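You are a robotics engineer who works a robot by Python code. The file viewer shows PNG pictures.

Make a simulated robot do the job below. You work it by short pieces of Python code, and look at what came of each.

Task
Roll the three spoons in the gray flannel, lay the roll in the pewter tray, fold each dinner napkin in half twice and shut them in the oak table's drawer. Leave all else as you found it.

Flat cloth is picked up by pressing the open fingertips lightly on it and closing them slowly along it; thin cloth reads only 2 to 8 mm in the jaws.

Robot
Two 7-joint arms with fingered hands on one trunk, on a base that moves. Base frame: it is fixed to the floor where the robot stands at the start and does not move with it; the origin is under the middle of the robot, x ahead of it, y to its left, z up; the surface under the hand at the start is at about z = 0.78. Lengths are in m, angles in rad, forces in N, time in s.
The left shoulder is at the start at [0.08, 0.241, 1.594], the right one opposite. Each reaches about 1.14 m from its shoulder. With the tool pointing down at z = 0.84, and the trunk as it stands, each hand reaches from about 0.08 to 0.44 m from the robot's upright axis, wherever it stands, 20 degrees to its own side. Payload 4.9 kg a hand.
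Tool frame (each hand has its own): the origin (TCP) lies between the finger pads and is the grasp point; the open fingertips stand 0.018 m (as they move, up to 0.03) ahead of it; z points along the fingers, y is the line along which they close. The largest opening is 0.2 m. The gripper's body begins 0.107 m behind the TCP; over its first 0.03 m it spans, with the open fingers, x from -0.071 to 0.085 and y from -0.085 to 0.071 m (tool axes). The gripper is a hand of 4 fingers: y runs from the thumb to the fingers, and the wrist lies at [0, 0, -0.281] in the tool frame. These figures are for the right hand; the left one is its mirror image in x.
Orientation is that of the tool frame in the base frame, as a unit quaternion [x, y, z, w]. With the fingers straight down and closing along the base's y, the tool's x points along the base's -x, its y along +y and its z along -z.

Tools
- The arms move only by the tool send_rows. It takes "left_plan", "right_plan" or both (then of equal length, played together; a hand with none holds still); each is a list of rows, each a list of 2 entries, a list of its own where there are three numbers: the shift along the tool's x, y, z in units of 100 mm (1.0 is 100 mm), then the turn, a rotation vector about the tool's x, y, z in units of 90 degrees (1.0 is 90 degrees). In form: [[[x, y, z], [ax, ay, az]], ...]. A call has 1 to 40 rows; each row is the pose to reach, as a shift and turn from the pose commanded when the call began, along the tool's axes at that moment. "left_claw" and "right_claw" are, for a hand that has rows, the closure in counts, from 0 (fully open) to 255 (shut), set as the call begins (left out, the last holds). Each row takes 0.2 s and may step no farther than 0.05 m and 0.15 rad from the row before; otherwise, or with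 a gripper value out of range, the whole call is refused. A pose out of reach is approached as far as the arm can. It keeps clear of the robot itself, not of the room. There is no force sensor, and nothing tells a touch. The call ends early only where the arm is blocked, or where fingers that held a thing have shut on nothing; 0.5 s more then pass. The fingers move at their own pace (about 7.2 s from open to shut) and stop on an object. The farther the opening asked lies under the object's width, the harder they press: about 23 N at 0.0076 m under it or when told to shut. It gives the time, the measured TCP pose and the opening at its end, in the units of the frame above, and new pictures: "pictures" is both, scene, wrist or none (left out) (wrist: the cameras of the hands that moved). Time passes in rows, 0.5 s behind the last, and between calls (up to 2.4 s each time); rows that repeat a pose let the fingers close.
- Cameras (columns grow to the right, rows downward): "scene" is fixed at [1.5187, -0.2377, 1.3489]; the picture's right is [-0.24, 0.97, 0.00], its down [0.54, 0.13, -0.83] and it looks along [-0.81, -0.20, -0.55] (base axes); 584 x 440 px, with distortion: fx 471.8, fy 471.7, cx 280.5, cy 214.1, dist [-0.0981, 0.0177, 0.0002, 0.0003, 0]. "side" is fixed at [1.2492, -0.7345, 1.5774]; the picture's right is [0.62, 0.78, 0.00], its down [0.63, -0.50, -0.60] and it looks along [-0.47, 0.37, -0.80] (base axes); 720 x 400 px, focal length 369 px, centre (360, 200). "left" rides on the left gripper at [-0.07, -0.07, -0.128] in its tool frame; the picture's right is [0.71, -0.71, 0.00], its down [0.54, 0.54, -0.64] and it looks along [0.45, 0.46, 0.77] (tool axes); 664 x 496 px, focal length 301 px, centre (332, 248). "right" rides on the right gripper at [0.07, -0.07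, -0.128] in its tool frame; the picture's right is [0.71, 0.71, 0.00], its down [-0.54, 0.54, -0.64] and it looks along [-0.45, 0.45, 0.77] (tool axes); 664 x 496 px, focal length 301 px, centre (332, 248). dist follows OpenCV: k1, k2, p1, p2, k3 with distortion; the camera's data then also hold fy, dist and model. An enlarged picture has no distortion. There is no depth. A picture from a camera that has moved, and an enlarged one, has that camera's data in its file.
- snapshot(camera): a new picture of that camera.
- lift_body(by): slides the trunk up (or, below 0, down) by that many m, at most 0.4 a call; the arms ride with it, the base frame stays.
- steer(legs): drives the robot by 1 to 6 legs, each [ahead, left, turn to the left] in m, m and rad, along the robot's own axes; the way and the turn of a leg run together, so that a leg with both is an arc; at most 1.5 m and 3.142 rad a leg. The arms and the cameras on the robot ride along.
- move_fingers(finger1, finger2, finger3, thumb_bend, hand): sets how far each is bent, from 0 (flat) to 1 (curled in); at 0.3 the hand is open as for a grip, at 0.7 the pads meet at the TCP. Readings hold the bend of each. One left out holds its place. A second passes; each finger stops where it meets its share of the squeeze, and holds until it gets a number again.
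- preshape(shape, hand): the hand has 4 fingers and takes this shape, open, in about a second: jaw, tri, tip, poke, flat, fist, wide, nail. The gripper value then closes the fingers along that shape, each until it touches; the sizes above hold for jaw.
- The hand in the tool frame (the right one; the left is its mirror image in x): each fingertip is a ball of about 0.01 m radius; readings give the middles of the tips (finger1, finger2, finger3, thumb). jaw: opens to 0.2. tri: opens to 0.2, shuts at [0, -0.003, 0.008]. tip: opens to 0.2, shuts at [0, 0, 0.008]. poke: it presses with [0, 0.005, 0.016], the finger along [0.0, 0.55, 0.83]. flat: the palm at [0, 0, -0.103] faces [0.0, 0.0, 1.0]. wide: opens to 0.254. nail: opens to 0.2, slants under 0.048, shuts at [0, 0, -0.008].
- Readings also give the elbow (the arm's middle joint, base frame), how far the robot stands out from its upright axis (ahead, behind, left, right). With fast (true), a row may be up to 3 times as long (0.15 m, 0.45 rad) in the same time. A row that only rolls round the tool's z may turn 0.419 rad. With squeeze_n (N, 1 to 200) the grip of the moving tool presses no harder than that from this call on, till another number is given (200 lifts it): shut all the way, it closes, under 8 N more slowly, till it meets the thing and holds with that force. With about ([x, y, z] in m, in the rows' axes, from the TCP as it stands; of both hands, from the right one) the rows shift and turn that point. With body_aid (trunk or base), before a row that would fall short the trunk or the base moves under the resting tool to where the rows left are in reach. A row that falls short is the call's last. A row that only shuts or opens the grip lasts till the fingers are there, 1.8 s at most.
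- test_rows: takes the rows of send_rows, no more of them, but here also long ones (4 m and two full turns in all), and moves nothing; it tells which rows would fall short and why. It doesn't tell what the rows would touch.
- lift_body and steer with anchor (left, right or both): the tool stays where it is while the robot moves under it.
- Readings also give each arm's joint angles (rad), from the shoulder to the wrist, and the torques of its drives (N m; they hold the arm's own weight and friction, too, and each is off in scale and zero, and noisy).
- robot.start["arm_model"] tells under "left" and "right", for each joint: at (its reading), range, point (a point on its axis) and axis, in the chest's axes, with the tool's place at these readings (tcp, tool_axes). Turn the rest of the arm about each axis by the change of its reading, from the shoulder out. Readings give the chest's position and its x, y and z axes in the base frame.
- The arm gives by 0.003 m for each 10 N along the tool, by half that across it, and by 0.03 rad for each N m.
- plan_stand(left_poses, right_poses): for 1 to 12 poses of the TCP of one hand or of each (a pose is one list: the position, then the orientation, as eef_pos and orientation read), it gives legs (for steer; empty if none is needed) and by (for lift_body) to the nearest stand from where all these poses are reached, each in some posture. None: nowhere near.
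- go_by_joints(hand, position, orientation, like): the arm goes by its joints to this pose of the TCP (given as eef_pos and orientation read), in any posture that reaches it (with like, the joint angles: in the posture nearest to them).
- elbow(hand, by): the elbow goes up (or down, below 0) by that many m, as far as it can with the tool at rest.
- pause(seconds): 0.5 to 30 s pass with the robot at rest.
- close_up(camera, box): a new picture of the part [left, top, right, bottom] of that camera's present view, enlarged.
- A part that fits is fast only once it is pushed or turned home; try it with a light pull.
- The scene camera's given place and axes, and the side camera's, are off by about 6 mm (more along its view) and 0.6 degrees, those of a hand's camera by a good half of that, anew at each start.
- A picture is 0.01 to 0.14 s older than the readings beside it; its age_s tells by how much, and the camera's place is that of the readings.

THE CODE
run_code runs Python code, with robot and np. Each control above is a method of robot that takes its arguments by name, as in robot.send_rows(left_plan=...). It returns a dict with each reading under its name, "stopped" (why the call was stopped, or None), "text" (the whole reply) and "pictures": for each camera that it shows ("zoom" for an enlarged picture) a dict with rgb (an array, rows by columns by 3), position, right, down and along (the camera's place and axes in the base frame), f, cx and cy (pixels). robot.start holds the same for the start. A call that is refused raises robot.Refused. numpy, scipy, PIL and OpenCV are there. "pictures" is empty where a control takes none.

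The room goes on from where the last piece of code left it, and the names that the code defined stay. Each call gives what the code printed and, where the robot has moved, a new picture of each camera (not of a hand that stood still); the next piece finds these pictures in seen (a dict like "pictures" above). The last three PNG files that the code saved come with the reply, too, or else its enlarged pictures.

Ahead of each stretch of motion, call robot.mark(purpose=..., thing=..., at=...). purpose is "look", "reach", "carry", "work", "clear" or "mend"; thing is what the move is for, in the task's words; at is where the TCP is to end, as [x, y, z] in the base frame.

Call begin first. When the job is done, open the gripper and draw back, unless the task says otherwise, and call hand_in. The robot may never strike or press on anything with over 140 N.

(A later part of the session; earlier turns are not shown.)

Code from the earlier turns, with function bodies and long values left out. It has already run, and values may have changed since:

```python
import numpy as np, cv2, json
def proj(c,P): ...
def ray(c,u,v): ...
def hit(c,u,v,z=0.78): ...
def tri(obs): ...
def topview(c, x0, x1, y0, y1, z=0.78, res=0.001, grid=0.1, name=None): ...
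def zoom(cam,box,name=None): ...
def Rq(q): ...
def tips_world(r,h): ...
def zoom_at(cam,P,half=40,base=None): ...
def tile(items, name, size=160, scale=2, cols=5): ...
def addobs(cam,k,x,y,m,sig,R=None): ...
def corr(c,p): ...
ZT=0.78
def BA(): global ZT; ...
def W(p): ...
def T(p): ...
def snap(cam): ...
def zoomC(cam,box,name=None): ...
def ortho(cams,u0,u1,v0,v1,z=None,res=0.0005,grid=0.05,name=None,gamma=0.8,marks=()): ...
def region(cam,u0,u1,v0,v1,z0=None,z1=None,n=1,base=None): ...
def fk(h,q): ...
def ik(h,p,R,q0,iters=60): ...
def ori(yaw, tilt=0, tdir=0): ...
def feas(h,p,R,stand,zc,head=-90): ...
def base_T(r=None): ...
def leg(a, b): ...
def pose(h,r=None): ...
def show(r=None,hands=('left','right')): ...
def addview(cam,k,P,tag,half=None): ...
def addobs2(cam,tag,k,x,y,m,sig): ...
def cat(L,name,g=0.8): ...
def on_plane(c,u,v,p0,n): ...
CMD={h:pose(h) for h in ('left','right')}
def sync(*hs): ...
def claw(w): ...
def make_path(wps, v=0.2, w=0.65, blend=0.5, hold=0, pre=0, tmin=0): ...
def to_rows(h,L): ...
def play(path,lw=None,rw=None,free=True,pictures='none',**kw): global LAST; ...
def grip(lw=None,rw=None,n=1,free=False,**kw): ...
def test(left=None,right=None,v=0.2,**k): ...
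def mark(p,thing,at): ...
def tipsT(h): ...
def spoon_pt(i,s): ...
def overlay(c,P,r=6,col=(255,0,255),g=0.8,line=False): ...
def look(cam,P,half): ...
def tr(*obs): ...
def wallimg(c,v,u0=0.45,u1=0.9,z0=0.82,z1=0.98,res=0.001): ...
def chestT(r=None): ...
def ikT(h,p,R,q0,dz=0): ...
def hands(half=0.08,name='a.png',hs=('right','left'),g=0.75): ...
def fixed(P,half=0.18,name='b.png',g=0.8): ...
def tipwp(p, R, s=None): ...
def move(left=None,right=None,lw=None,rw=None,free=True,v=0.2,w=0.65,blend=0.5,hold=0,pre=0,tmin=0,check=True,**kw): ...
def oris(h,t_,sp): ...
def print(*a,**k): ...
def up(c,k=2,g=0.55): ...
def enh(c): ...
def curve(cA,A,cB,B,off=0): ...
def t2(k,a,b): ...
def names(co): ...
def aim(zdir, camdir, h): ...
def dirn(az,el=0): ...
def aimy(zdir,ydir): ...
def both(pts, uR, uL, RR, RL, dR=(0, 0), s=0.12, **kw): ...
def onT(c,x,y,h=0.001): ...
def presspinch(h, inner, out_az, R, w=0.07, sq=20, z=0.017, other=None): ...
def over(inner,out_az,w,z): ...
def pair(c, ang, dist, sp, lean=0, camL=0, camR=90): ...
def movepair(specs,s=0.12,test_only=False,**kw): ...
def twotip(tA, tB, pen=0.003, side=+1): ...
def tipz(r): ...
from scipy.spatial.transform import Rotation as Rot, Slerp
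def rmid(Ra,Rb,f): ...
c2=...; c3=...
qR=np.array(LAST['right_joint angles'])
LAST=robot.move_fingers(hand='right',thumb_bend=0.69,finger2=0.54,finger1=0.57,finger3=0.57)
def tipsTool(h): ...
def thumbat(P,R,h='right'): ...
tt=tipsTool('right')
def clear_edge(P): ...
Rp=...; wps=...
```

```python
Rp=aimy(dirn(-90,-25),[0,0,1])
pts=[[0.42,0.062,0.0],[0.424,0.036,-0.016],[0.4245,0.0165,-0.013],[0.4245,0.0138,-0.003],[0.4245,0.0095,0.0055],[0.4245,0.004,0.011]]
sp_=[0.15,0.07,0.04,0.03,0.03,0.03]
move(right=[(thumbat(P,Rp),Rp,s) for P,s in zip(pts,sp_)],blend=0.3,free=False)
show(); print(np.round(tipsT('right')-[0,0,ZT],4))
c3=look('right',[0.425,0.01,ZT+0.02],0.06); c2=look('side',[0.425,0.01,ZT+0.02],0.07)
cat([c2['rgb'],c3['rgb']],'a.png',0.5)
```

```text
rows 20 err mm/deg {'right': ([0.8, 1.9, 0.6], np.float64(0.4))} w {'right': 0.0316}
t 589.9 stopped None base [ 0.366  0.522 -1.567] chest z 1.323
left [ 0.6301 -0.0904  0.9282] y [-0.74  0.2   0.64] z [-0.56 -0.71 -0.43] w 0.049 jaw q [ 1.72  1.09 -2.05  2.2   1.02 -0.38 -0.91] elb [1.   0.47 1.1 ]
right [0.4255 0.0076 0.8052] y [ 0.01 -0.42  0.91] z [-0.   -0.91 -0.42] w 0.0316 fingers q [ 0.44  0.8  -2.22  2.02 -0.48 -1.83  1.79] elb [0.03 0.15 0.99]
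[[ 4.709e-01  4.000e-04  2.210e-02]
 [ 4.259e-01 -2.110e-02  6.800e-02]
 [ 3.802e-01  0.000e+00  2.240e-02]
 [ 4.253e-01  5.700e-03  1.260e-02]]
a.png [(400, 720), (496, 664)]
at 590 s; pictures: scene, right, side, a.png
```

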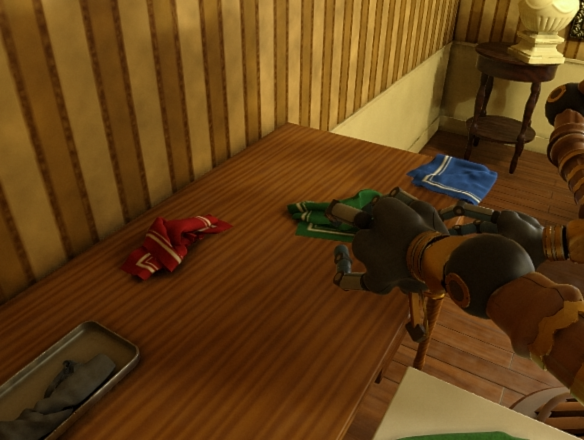

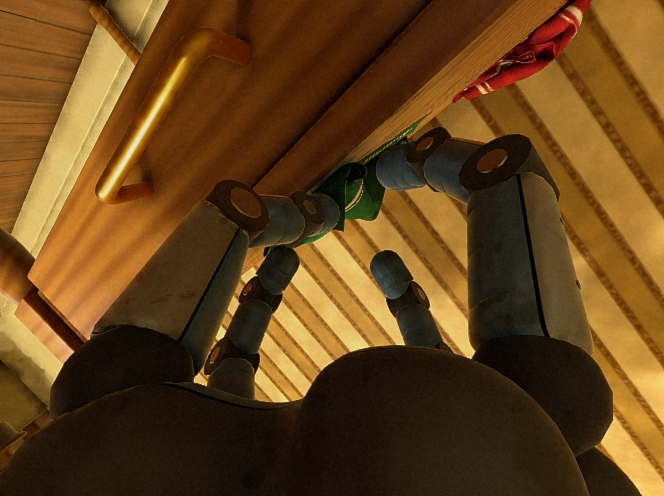

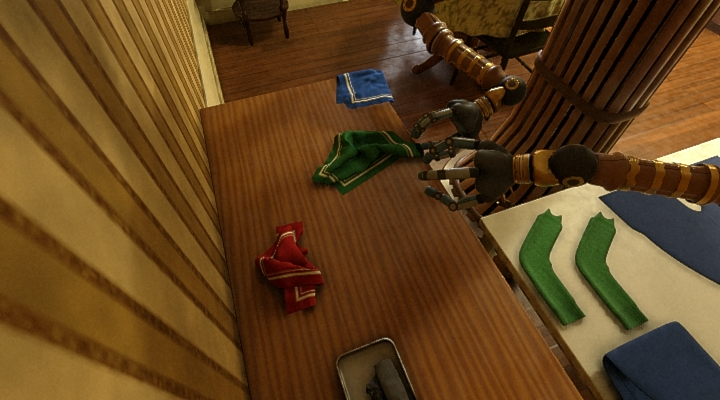

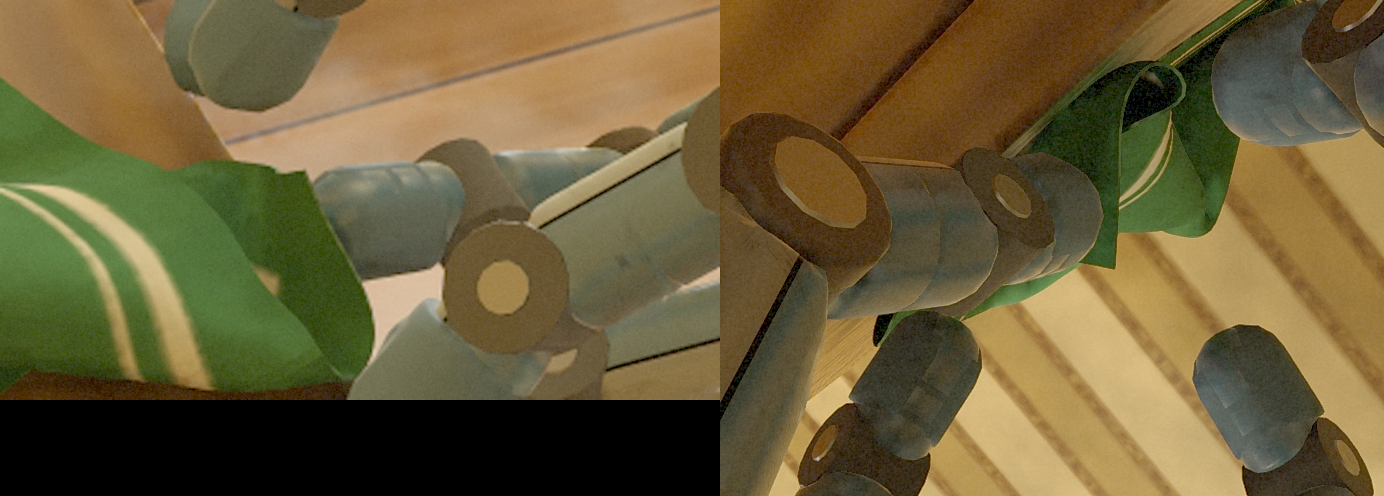

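```python
A_=tr((c2,305,172),(c3,1115-720,268))
p,R=pose('right'); print((A_-p)@R)
print(np.round(tipsTool('right'),4))
```

```text
[ 0.4255 -0.0043  0.0315] err 0.5
[-3.71420156e-05  1.00248331e-02  8.50765866e-03]
[[ 0.0454 -0.0002  0.0081]
 [ 0.0001  0.0502  0.0084]
 [-0.0453 -0.0004  0.0084]
 [-0.0001 -0.0114  0.0074]]
at 590 s; pictures: none, as the robot has not moved
```

```python
move(right=[(thumbat([0.4245,0.0085,0.0055],Rp),Rp,0.03),(thumbat([0.4245,0.0122,-0.004],Rp),Rp,0.03)],blend=0.3,free=False)
print(np.round(tipsT('right')-[0,0,ZT],4))
c3=look('right',[0.425,0.01,ZT+0.01],0.05); c2=look('side',[0.425,0.01,ZT+0.01],0.06)
cat([c2['rgb'],c3['rgb']],'a.png',0.5)
```

```text
rows 5 err mm/deg {'right': ([0.8, 2.6, 2.4], np.float64(0.4))} w {'right': 0.0325}
[[ 0.4707  0.0085  0.0118]
 [ 0.4256 -0.0118  0.054 ]
 [ 0.3809  0.0086  0.0107]
 [ 0.4256  0.0149 -0.0049]]
a.png [(400, 720), (496, 664)]
at 592 s; pictures: scene, right, side, a.png
```

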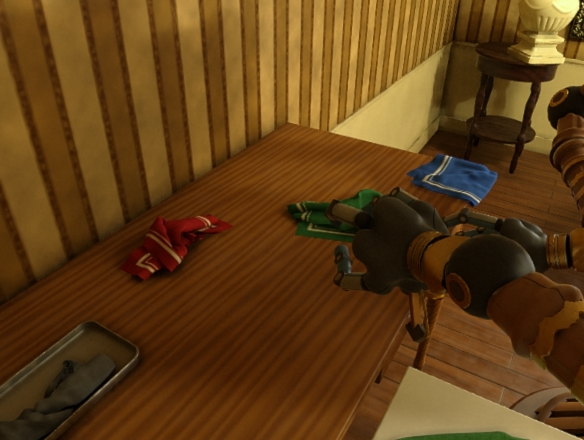

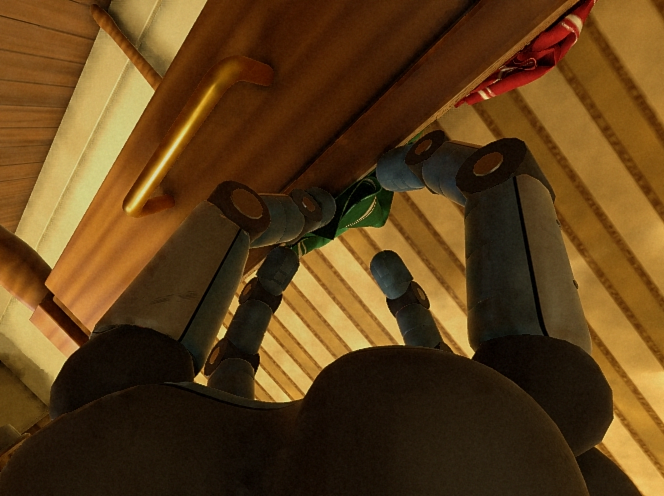

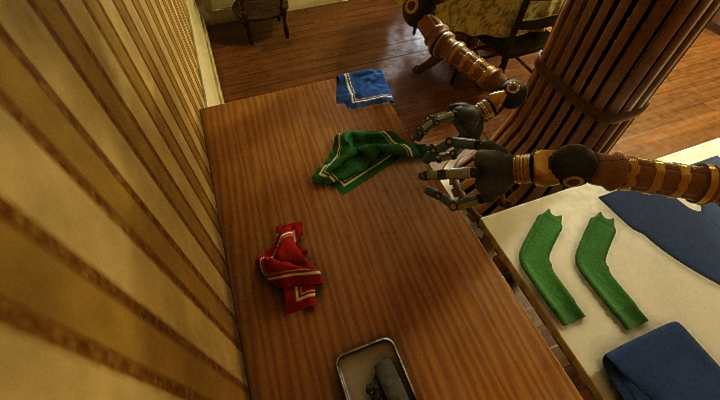

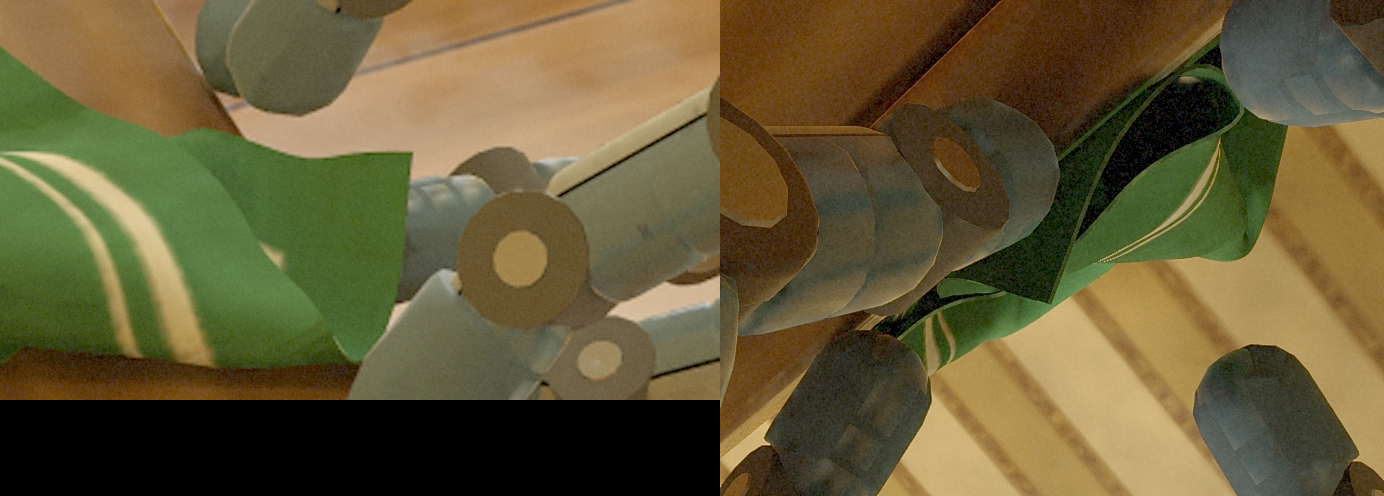

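```python
A_=tr((c2,412,152),(c3,1051-720,303))
mark('work','green dinner napkin',[0.425,0.05,ZT+0.012])
LAST=robot.move_fingers(hand='right',thumb_bend=0.725,finger2=0.735); sync()
print(np.round(tipsTool('right'),4))
p,R=pose('right')
move(right=[(p+np.array([0,0.032,0.004]),Rp,0.05)],free=False)
print(np.round(tipsTool('right'),4)); print(np.round(tipsT('right')-[0,0,ZT],4))
c3=look('right',[0.425,0.035,ZT+0.01],0.05); c2=look('side',[0.425,0.03,ZT+0.01],0.07)
cat([c2['rgb'],c3['rgb']],'a.png',0.5)
```

```text
[0.423  0.0197 0.0168] err 1.0
[[ 0.0444  0.0015  0.0085]
 [ 0.0005  0.0395  0.011 ]
 [-0.0445 -0.0005  0.0078]
 [-0.0004 -0.0041  0.0038]]
rows 6 err mm/deg {'right': ([-1.5, -2.2, -3.7], np.float64(0.5))} w {'right': 0.0307}
[[ 0.0451  0.0005  0.0081]
 [-0.0002  0.0127  0.009 ]
 [-0.0445 -0.0005  0.0078]
 [-0.0003 -0.0001 -0.0009]]
[[0.4695 0.0388 0.0108]
 [0.4242 0.0326 0.0215]
 [0.3799 0.0393 0.0102]
 [0.4241 0.0471 0.0142]]
a.png [(400, 720), (496, 664)]
at 595 s; pictures: scene, right, side, a.png
```

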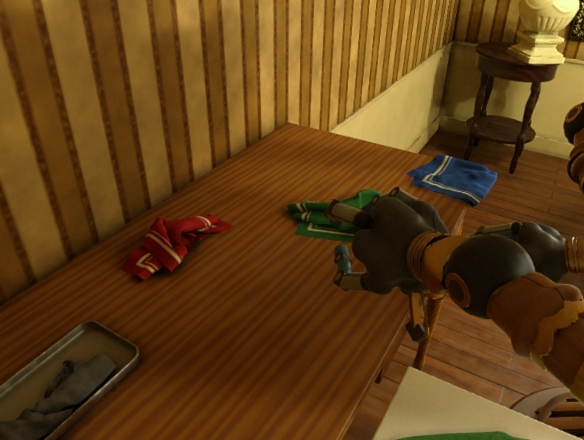

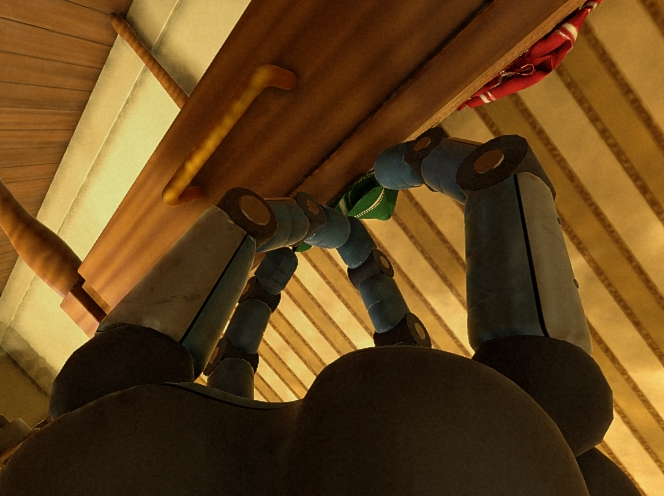

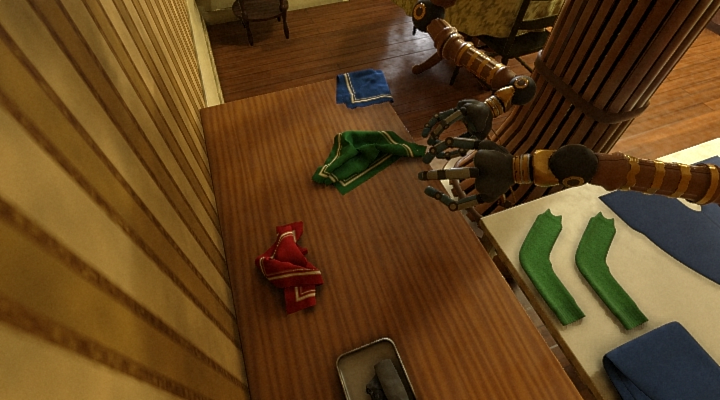

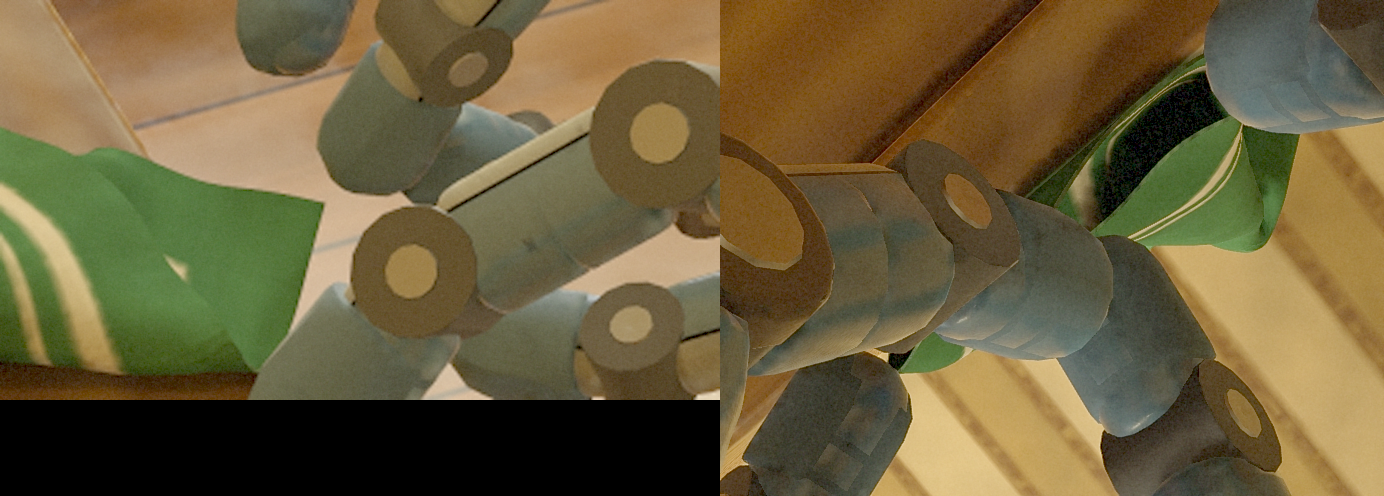

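```python
mark('mend','green dinner napkin',[0.42,0.0,ZT+0.02])
Rs_=aimy(dirn(-90,-68),[0,0,1])
def tp(P,R,r=0.016): return np.array([P[0],P[1],ZT+P[2]])-R@np.array([0,-r,0.008])
wps=[(tp([0.424,0.03,0.05],rmid(Rp,Rs_,0.4)),rmid(Rp,Rs_,0.4)),(tp([0.422,-0.022,0.045],Rs_),Rs_),(tp([0.422,-0.022,0.0115],Rs_),Rs_,0.05)]
r=test(right=wps)
if 'every row' in r['text']:
    move(right=wps,rw=0.012,free=False,blend=0.4)
    print(np.round(tipsT('right')-[0,0,ZT],4))
    move(right=[(tp([0.422,0.003,0.0115],Rs_),Rs_,0.05),(tp([0.422,0.005,0.035],Rs_),Rs_,0.05)],free=False,blend=0.15)
    Rm=rmid(Rp,Rs_,0.35)
    move(right=[(tp([0.422,0.06,0.06],Rs_),Rs_),(tp([0.424,0.10,0.01],Rm),Rm)],rw=0.045)
    show()
    c3=look('right',[0.425,0.03,ZT],0.07); c2=look('side',[0.425,0.03,ZT],0.07)
    cat([c2['rgb'],c3['rgb']],'a.png',0.5)
```

```text
TEST 12 every row is in reach
right fingertips at the last pose, as now bent (base frame): [[0.782, -0.163, 0.793], [0.735, -0.161, 0.796], [0.696, -0.135, 0.793], [0.74, -0.146, 0.801]]
rows 12 err mm/deg {'right': ([-2.1, -1.3, -2.0], np.float64(0.5))} w {'right': 0.0118}
[[ 0.4352 -0.0379  0.0155]
 [ 0.4194 -0.0537  0.0214]
 [ 0.4046 -0.0387  0.0157]
 [ 0.4192 -0.0257  0.0131]]
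rows 6 err mm/deg {'right': ([-1.1, -2.3, -3.7], np.float64(0.5))} w {'right': 0.0121}
rows 8 err mm/deg {'right': ([-1.7, -1.7, -2.7], np.float64(0.3))} w {'right': 0.0453}
t 601.9 stopped None base [ 0.366  0.522 -1.567] chest z 1.3233
left [ 0.63   -0.0904  0.9284] y [-0.74  0.2   0.64] z [-0.56 -0.71 -0.43] w 0.049 jaw q [ 1.72  1.09 -2.05  2.2   1.02 -0.38 -0.91] elb [1.   0.47 1.1 ]
right [0.4223 0.0941 0.8039] y [-0.   -0.65  0.76] z [-0.   -0.76 -0.65] w 0.0453 jaw q [ 0.58  0.64 -2.22  2.2  -0.38 -1.9   1.62] elb [0.02 0.22 0.95]
a.png [(400, 720), (496, 664)]
at 602 s; pictures: scene, right, side, a.png
```

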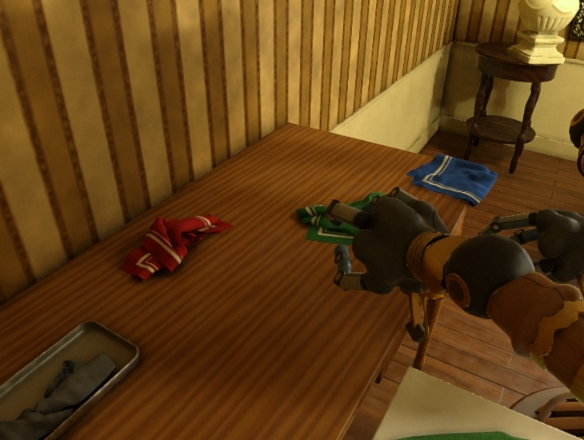

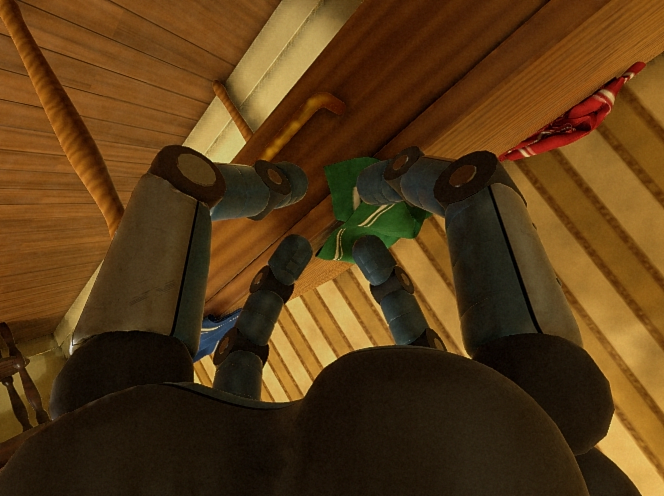

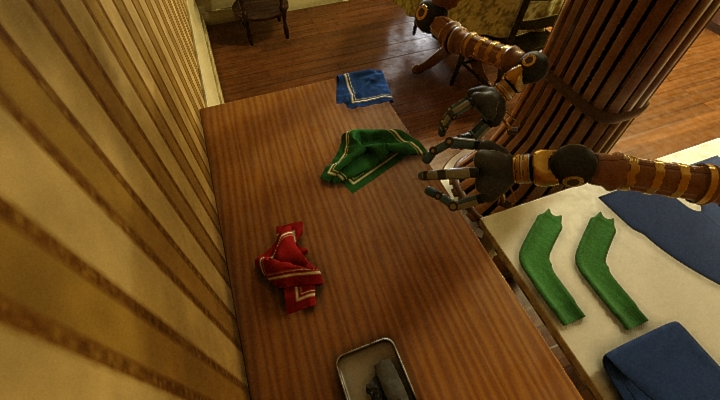

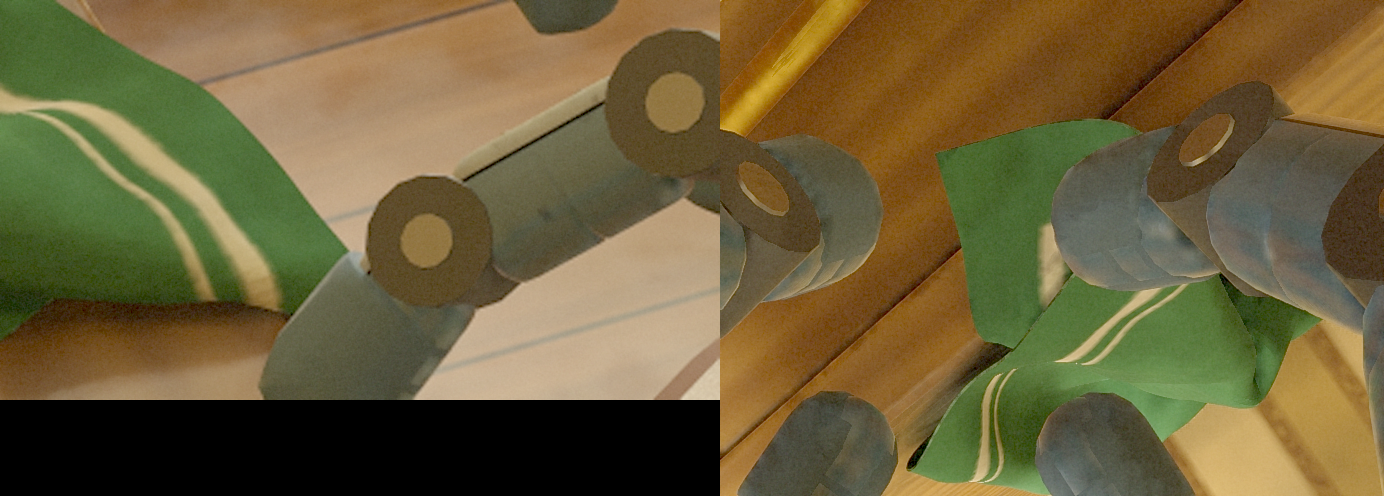

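```python
def rayT(c,x,y):
    o=T(c['position']); d=c['along']+c['right']*(x-c['cx'])/c['f']+c['down']*(y-c['cy'])/c['f']
    d=T(c['position']+d)-o; return o,d/np.linalg.norm(d)
print(onT(c3,217,153,0.0))
for nm,(x,y) in {'tip':(937-720,153),'vertex':(1040-720,224),'hemL':(975-720,330),'upperhem':(1045-720,310)}.items():
    o,d=rayT(c3,x,y)
    print(nm,[np.round(o+d*(u-o[0])/d[0]-[0,0,ZT],4).tolist() for u in (0.415,0.42,0.425,0.43)])
c1=look('scene',[0.425,0.03,ZT],0.07); c4=snap('left')
cat([c1['rgb'],c4['rgb']],'a.png',0.5)
```

```text
[0.4445 0.1087]
[0.44453686 0.10868506 0.77919145]
tip [[0.415, 0.0287, -0.0339], [0.42, 0.0422, -0.0281], [0.425, 0.0558, -0.0224], [0.43, 0.0693, -0.0167]]
vertex [[0.415, -0.0037, -0.0155], [0.42, 0.0119, -0.011], [0.425, 0.0275, -0.0064], [0.43, 0.0431, -0.0018]]
hemL [[0.415, 0.0646, 0.0119], [0.42, 0.0758, 0.0147], [0.425, 0.0871, 0.0175], [0.43, 0.0983, 0.0203]]
upperhem [[0.415, 0.0274, 0.009], [0.42, 0.0411, 0.012], [0.425, 0.0547, 0.015], [0.43, 0.0683, 0.018]]
a.png [(443, 584), (496, 664)]
at 602 s; pictures: a.png
```

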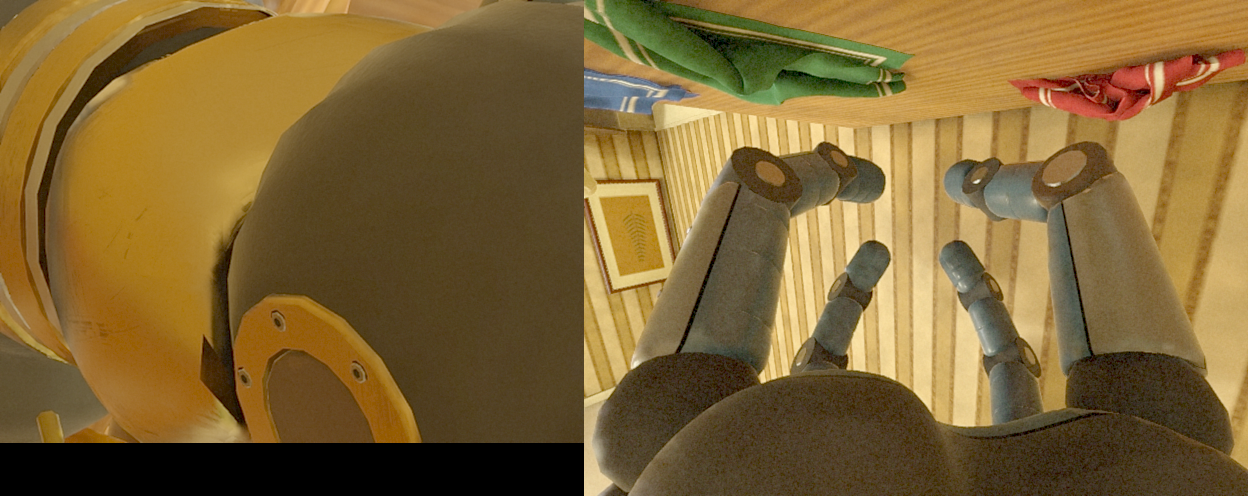

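```python
Rq=aimy(dirn(-78,-12),[0,0,1])
def cen(P,R): return np.array([P[0],P[1],ZT+P[2]])-R[:,2]*0.008
wps=[(cen([0.412,0.065,-0.017],Rq),Rq),(cen([0.418,0.035,-0.019],Rq),Rq,0.06),(cen([0.4215,0.0235,-0.013],Rq),Rq,0.04)]
r=test(right=wps); qR=np.array(LAST['right_joint angles']); print(ikT('right',wps[0][0],Rq,qR))
if 'every row' in r['text']:
    mark('reach','green dinner napkin',wps[-1][0])
    move(right=wps,free=False,blend=0.4)
    print(np.round(tipsT('right')-[0,0,ZT],4))
    c3=look('right',[0.42,0.025,ZT-0.012],0.055); c2=look('side',[0.425,0.03,ZT],0.07)
    cat([c2['rgb'],c3['rgb']],'a.png',0.5)
```

```text
TEST 11 every row is in reach
right fingertips at the last pose, as now bent (base frame): [[0.792, -0.094, 0.765], [0.759, -0.097, 0.797], [0.728, -0.087, 0.766], [0.761, -0.084, 0.734]]
(array([ 0.42177576,  0.58477823, -2.222     ,  1.78958902, -0.82982035,
       -1.73113114,  1.73536437]), np.float64(0.09745857526357558), array([0.0643555 , 0.25472396, 0.92241714]))
Traceback (most recent call last):
  File "code198", line 7, in <module>
    move(right=wps,free=False,blend=0.4)
    ~~~~^^^^^^^^^^^^^^^^^^^^^^^^^^^^^^^^
  File "code59", line 10, in move
    return play(path,lw,rw,free,**kw)
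  File "code13", line 43, in play
    err={h:(np.round((pose(h)[0]-CMD[h][0])*1000,1).tolist(),round(np.degrees(Rot.from_matrix(pose(h)[1]@CMD[h][1].T).magnitude()),1)) for h in hs}
                      ~~~~^^^
  File "code9", line 12, in pose
    r=r or LAST; return T(r[h+'_eef_pos']), RT.T@Rq(r[h+'_orientation'])
                                                 ~~^^^^^^^^^^^^^^^^^^^^^
TypeError: 'numpy.ndarray' object is not callable
at 605 s; pictures: scene, right, side
```

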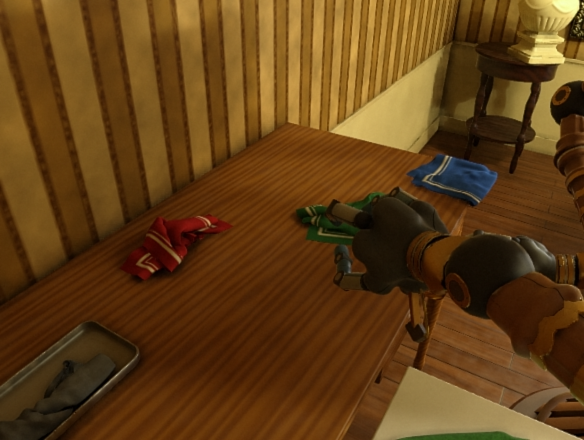

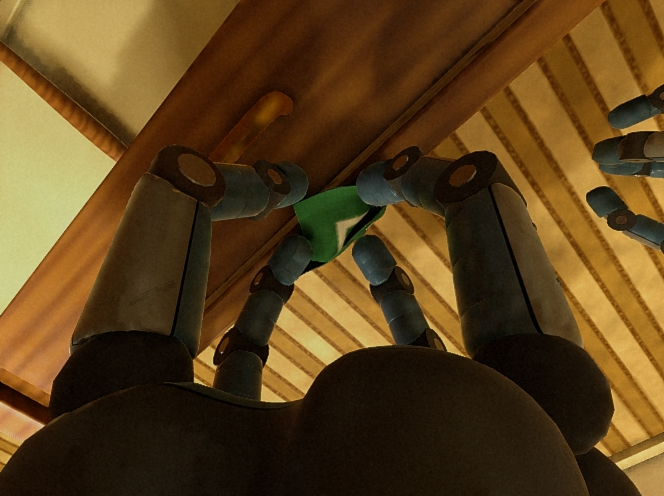

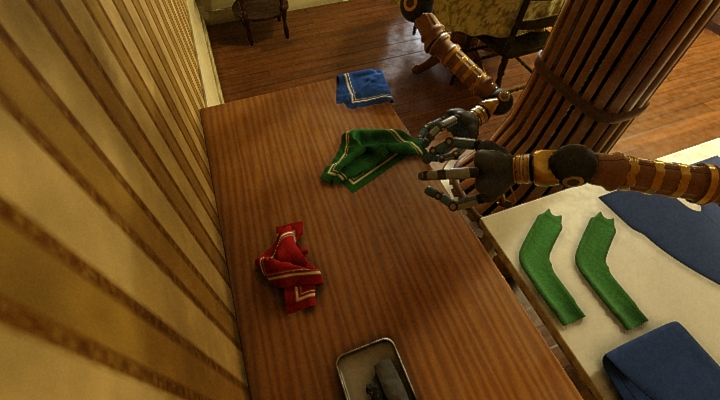

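```python
Rpin=Rq
def Rq(q): return Rot.from_quat(q).as_matrix()
import types
FUNCS={k:v for k,v in globals().items() if isinstance(v,types.FunctionType)}
print(sorted(FUNCS))
show()
print(CMD['right'][0]-pose('right')[0])
print(np.round(tipsT('right')-[0,0,ZT],4))
c3b=look('right',[0.42,0.025,ZT-0.012],0.055); c2=look('side',[0.425,0.03,ZT],0.07)
cat([c2['rgb'],c3b['rgb']],'a.png',0.5)
```

```text
['BA', 'C', 'Rq', 'T', 'W', '_move', 'addobs', 'addobs2', 'addview', 'aim', 'aimy', 'base_T', 'both', 'cat', 'cen', 'chestT', 'claw', 'clear_edge', 'corr', 'curve', 'dirn', 'enh', 'f', 'feas', 'fixed', 'fk', 'grip', 'hands', 'hit', 'ik', 'ikT', 'least_squares', 'leg', 'look', 'make_path', 'mark', 'move', 'movepair', 'names', 'onT', 'on_plane', 'ori', 'oris', 'ortho', 'over', 'overlay', 'pair', 'play', 'pose', 'presspinch', 'print', 'proj', 'ray', 'rayT', 'region', 'rmid', 'show', 'snap', 'spoon_pt', 'sync', 't2', 'test', 'thumbat', 'tile', 'tipsT', 'tipsTool', 'tips_world', 'tipwp', 'tipz', 'to_rows', 'topview', 'tp', 'tr', 'tri', 'twotip', 'up', 'wallimg', 'zoom', 'zoomC', 'zoom_at']
t 604.5 stopped None base [ 0.366  0.522 -1.567] chest z 1.3232
left [ 0.6301 -0.0903  0.9283] y [-0.74  0.2   0.64] z [-0.56 -0.71 -0.43] w 0.049 jaw q [ 1.72  1.09 -2.05  2.2   1.02 -0.38 -0.91] elb [1.   0.47 1.1 ]
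right [0.4205 0.031  0.7669] y [ 0.05 -0.21  0.98] z [ 0.2  -0.96 -0.21] w 0.0453 jaw q [ 0.49  0.82 -2.48  1.91 -0.81 -1.7   1.93] elb [0.01 0.16 0.99]
[-0.00063401  0.00013575  0.00095474]
[[ 0.4529  0.0302 -0.014 ]
 [ 0.4237  0.0163  0.0179]
 [ 0.3914  0.0166 -0.0139]
 [ 0.4205  0.03   -0.0452]]
a.png [(400, 720), (496, 664)]
at 605 s; pictures: a.png
```

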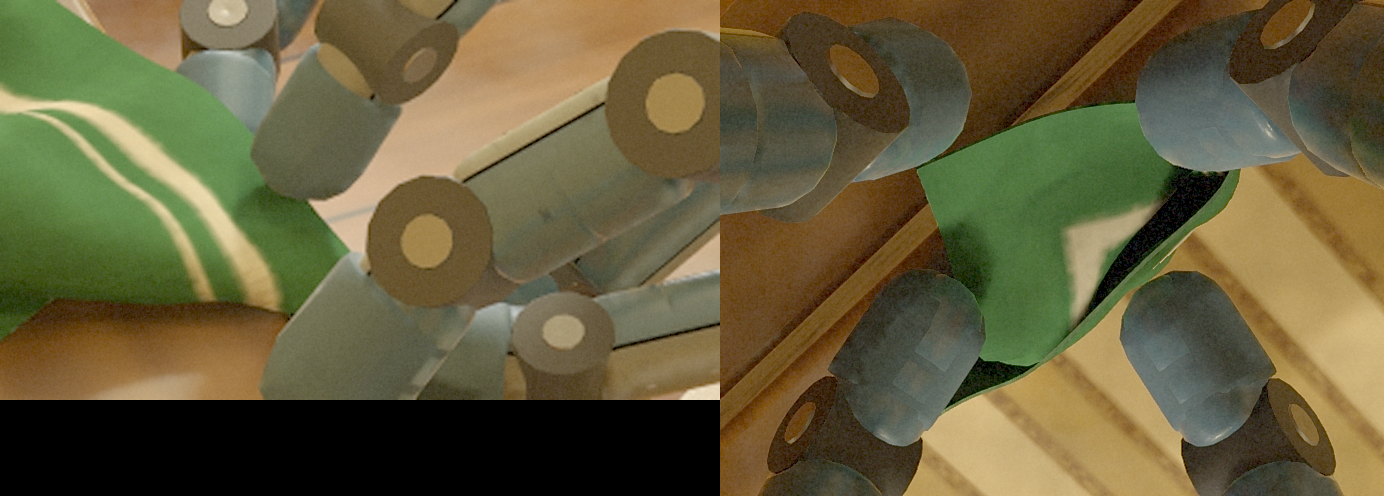

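```python
tr((c3,937-720,153),(c3b,918-720,170))
tr((c3,1040-720,224),(c3b,1064-720,228))
# upper hem as seen by the side camera at h=0.005
for x,y in [(260,170),(315,212)]: onT(c2,x,y,0.003)
```

```text
[ 0.413   0.023  -0.0363] err 0.1
[ 0.4211  0.014  -0.0104] err 0.5
[0.4133 0.0126]
[0.4274 0.0176]
at 605 s; pictures: none, as the robot has not moved
```

```python
tt=tipsTool('right')
for az,el in [(-90,-6),(-88,-6),(-88,0)]:
    Rs_=aimy(dirn(az,el),[0,0,1])
    pts=[[0.418,0.032,-0.0505],[0.416,0.0155,-0.0495],[0.416,0.0165,-0.036],[0.417,0.021,-0.028]]
    wps=[(thumbat(P,Rs_),Rs_) for P in pts]
    print(az,el,[np.round([clear_edge(p+R@t)*1000 for t in tt]).tolist() for p,R in wps])
    r=test(right=wps)
```

```text
-90 -6 [[19.0, 18.0, 18.0, 30.0], [2.0, 7.0, 2.0, 18.0], [3.0, 20.0, 3.0, 9.0], [8.0, 29.0, 8.0, 11.0]]
TEST 6 every row is in reach
right fingertips at the last pose, as now bent (base frame): [[0.784, -0.105, 0.782], [0.753, -0.098, 0.814], [0.724, -0.085, 0.782], [0.755, -0.091, 0.75]]
-88 -6 [[20.0, 18.0, 17.0, 30.0], [3.0, 7.0, 1.0, 18.0], [4.0, 20.0, 2.0, 9.0], [9.0, 29.0, 7.0, 11.0]]
TEST 6 every row is in reach
right fingertips at the last pose, as now bent (base frame): [[0.785, -0.104, 0.782], [0.753, -0.098, 0.814], [0.724, -0.086, 0.782], [0.755, -0.091, 0.75]]
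-88 0 [[23.0, 25.0, 21.0, 30.0], [7.0, 11.0, 4.0, 18.0], [8.0, 23.0, 5.0, 9.0], [13.0, 32.0, 10.0, 11.0]]
TEST 6 every row is in reach
right fingertips at the last pose, as now bent (base frame): [[0.786, -0.101, 0.782], [0.755, -0.092, 0.814], [0.724, -0.083, 0.782], [0.755, -0.091, 0.75]]
at 605 s; pictures: scene, side
```

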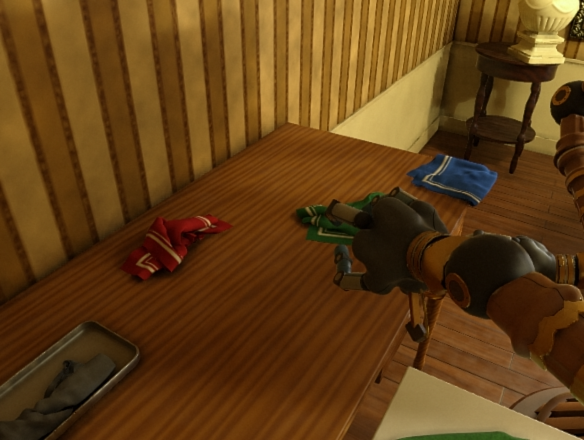

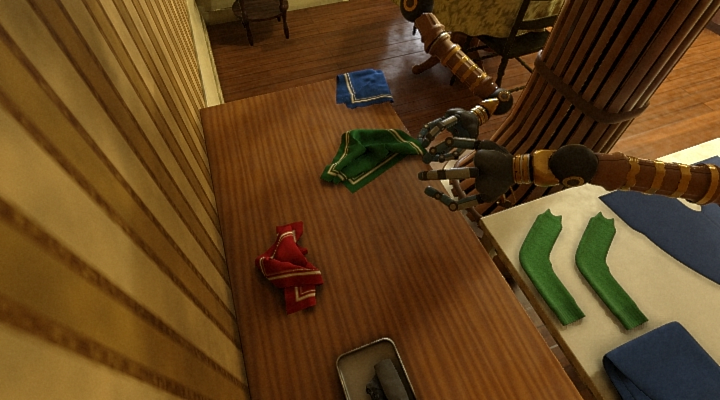

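```python
Rs_=aimy(dirn(-89,-2),[0,0,1])
pts=[[0.417,0.031,-0.051],[0.415,0.0135,-0.050],[0.415,0.0145,-0.037],[0.416,0.019,-0.027]]
move(right=[(thumbat(P,Rs_),Rs_,0.035) for P in pts],free=False,blend=0.15)
print(np.round(tipsT('right')-[0,0,ZT],4))
c3c=look('right',[0.42,0.025,ZT-0.008],0.055); c2=look('side',[0.425,0.03,ZT],0.07)
cat([c2['rgb'],c3c['rgb']],'a.png',0.5)
```

```text
rows 9 err mm/deg {'right': ([0.0, -0.4, -0.9], np.float64(0.3))} w {'right': 0.0453}
[[ 0.4477  0.0184  0.004 ]
 [ 0.4163  0.0161  0.0367]
 [ 0.3838  0.0163  0.0044]
 [ 0.4159  0.0186 -0.0278]]
a.png [(400, 720), (496, 664)]
at 607 s; pictures: scene, right, side, a.png
```

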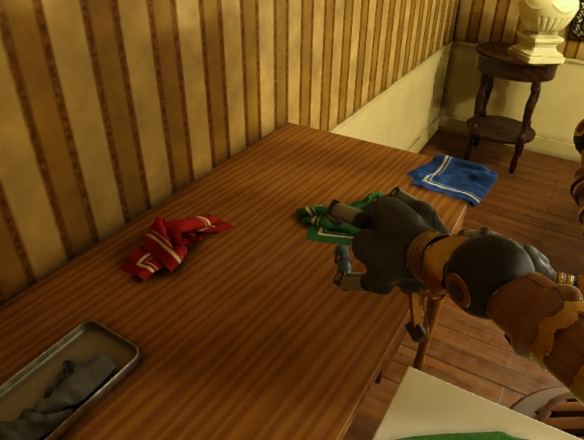

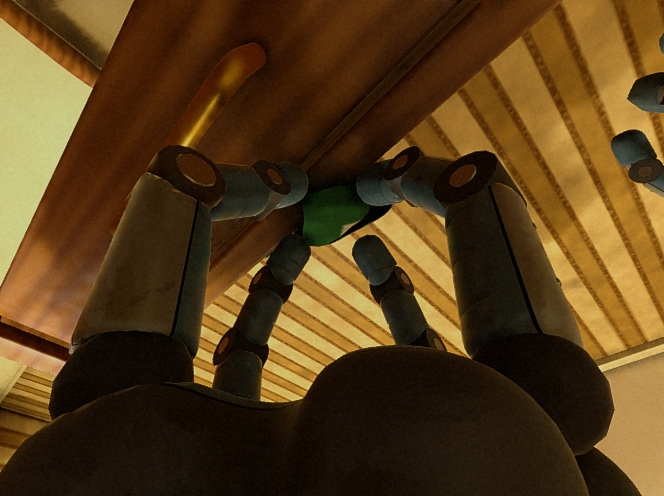

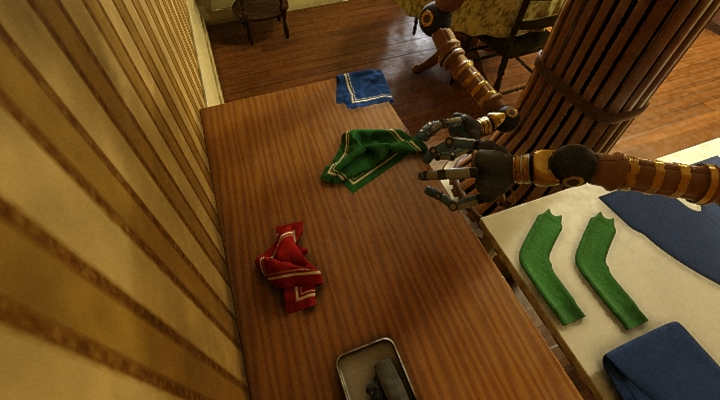

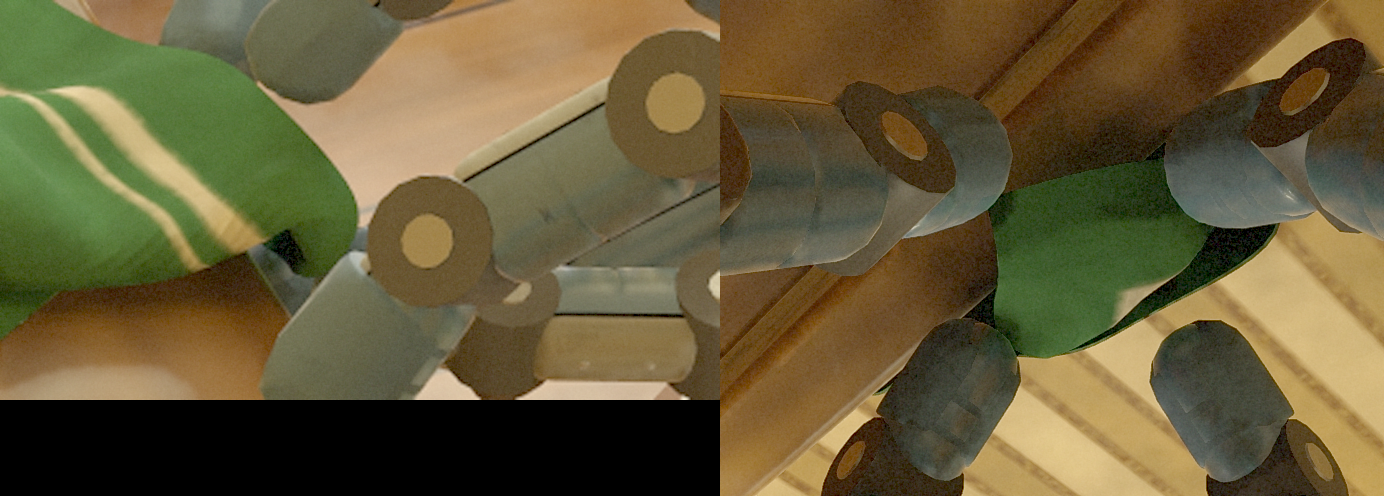

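```python
for x,y in [(250,75),(300,125),(345,180)]:
    for h in (0.008,0.014): onT(c2,x,y,h)
o,d=rayT(c3c,1115-720,295); print([np.round(o+d*(u-o[0])/d[0]-[0,0,ZT],4).tolist() for u in (0.418,0.421,0.424)])
for x,y in [(1100,340),(1180,300)]:
    o,d=rayT(c3c,x-720,y); print([np.round(o+d*(u-o[0])/d[0]-[0,0,ZT],4).tolist() for u in (0.41,0.415,0.42,0.425,0.43)])
c4=look('right',[0.416,0.02,ZT-0.012],0.03); cat([c4['rgb']],'a.png',0.4)
```

```text
[0.3933 0.0194]
[0.3985 0.016 ]
[0.4092 0.0226]
[0.4143 0.0191]
[0.4258 0.0241]
[0.4308 0.0206]
[[0.418, 0.0183, 0.0094], [0.421, 0.0249, 0.0061], [0.424, 0.0315, 0.0028]]
[[0.41, 0.0203, 0.0137], [0.415, 0.0299, 0.0086], [0.42, 0.0395, 0.0034], [0.425, 0.0492, -0.0017], [0.43, 0.0588, -0.0069]]
[[0.41, -0.0206, 0.0402], [0.415, -0.0082, 0.0332], [0.42, 0.0042, 0.0263], [0.425, 0.0166, 0.0193], [0.43, 0.029, 0.0124]]
a.png [(496, 664)]
at 607 s; pictures: a.png
```

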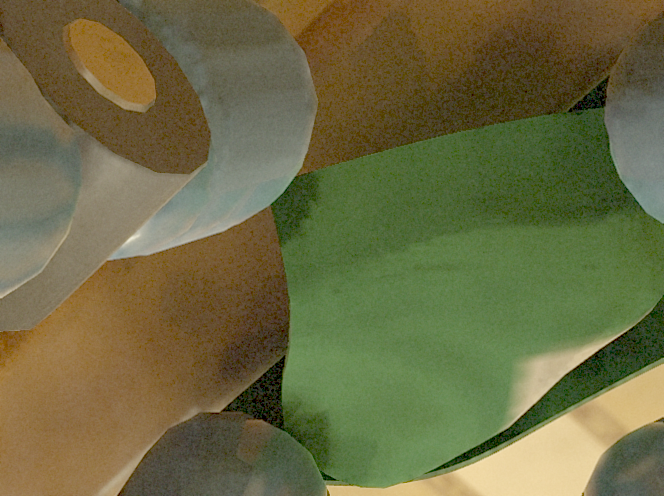

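```python
move(right=[(thumbat([0.417,0.0255,-0.030],Rs_),Rs_,0.03)],free=False)
LAST=robot.move_fingers(hand='right',thumb_bend=0.71,finger2=0.725); sync()
LAST=robot.pause(seconds=1.2); sync()
print(np.round(tipsTool('right'),4)); print(np.round(tipsT('right')-[0,0,ZT],4))
c3c=look('right',[0.42,0.025,ZT+0.002],0.045); c2=look('side',[0.425,0.03,ZT],0.07)
cat([c2['rgb'],c3c['rgb']],'a.png',0.5)
```

```text
rows 4 err mm/deg {'right': ([0.2, -0.2, -0.7], np.float64(0.3))} w {'right': 0.0453}
[[ 0.0315  0.0001  0.0078]
 [ 0.0003  0.0112  0.0083]
 [-0.0324  0.0002  0.0086]
 [ 0.0004 -0.0083  0.0072]]
[[ 0.4489  0.0251  0.0012]
 [ 0.4178  0.0236  0.0124]
 [ 0.385   0.023   0.0015]
 [ 0.4178  0.0253 -0.007 ]]
a.png [(400, 720), (496, 664)]
at 611 s; pictures: scene, right, side, a.png
```

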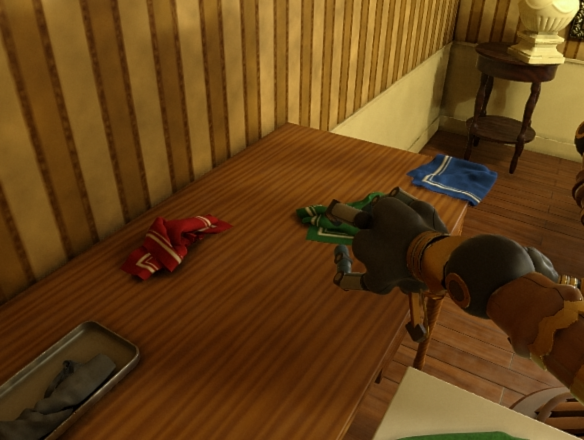

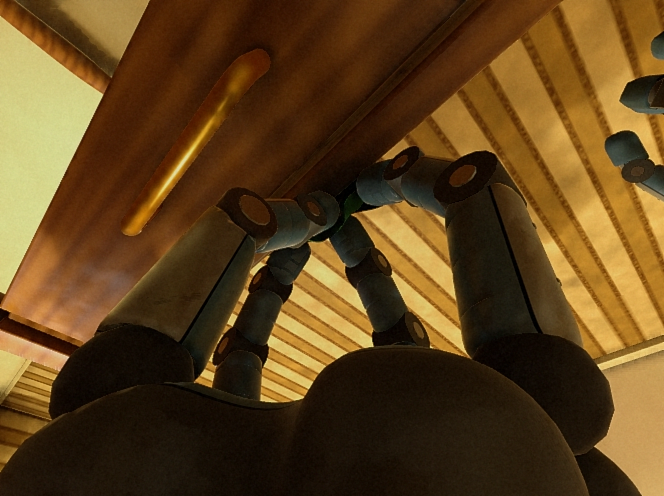

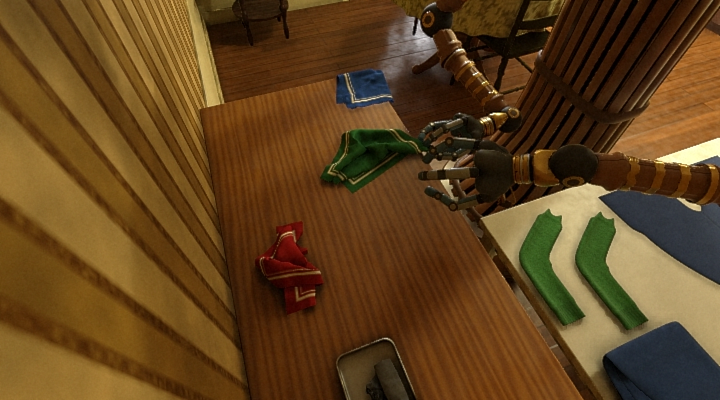

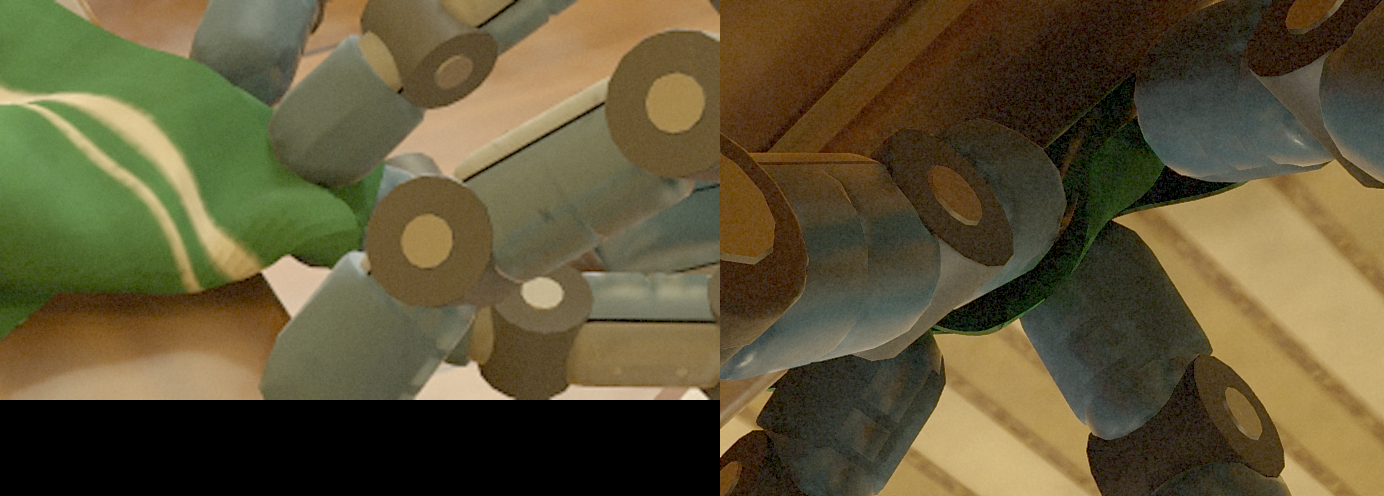

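```python
def Rh(az,el):  # right hand, y up/forward
    z=dirn(az,el); y=dirn(az,el+90); return aimy(z,y)
wps=[(cen([0.417,0.015,0.04],Rh(-87,-15)),Rh(-87,-15)),(cen([0.41,-0.03,0.13],Rh(-85,-45)),Rh(-85,-45)),(cen([0.39,-0.11,0.26],Rh(-80,-65)),Rh(-80,-65)),(cen([0.37,-0.16,0.375],Rh(-75,-70)),Rh(-75,-70))]
r=test(right=wps)
if 'every row' in r['text']:
    mark('carry','green dinner napkin',wps[-1][0])
    move(right=wps,v=0.11,blend=1.0)
    show(); print(np.round(tipsTool('right'),4))
    c1=look('scene',[0.37,-0.17,ZT+0.19],0.3); c2=look('side',[0.37,-0.17,ZT+0.19],0.36)
    cat([c1['rgb'],c2['rgb']],'a.png',0.6)
    c3=look('right',pose('right')[0]+pose('right')[1][:,2]*0.03,0.08); c4=snap('left')
    cat([c3['rgb'],c4['rgb']],'b.png',0.55)
```

```text
TEST 16 every row is in reach
right fingertips at the last pose, as now bent (base frame): [[0.683, -0.251, 1.154], [0.651, -0.259, 1.157], [0.619, -0.247, 1.153], [0.652, -0.241, 1.151]]
rows 25 err mm/deg {'right': ([-1.2, -1.3, -1.3], np.float64(0.2))} w {'right': 0.018}
t 615.9 stopped None base [ 0.366  0.522 -1.567] chest z 1.3264
left [ 0.6298 -0.0902  0.9282] y [-0.74  0.2   0.64] z [-0.56 -0.71 -0.43] w 0.049 jaw q [ 1.72  1.09 -2.06  2.2   1.02 -0.38 -0.92] elb [1.   0.47 1.1 ]
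right [ 0.3681 -0.1586  1.1604] y [ 0.24 -0.91  0.34] z [ 0.09 -0.33 -0.94] w 0.018 fingers q [ 0.48  1.48 -1.27  1.94  1.26 -1.73  1.11] elb [-0.04  0.03  1.3 ]
[[ 0.0315  0.0001  0.0078]
 [-0.0002  0.01    0.0076]
 [-0.033  -0.0007  0.0082]
 [-0.0002 -0.0093  0.0077]]
a.png [(443, 584), (400, 720)]
b.png [(496, 664), (496, 664)]
at 617 s; pictures: scene, right, side, a.png, b.png
```

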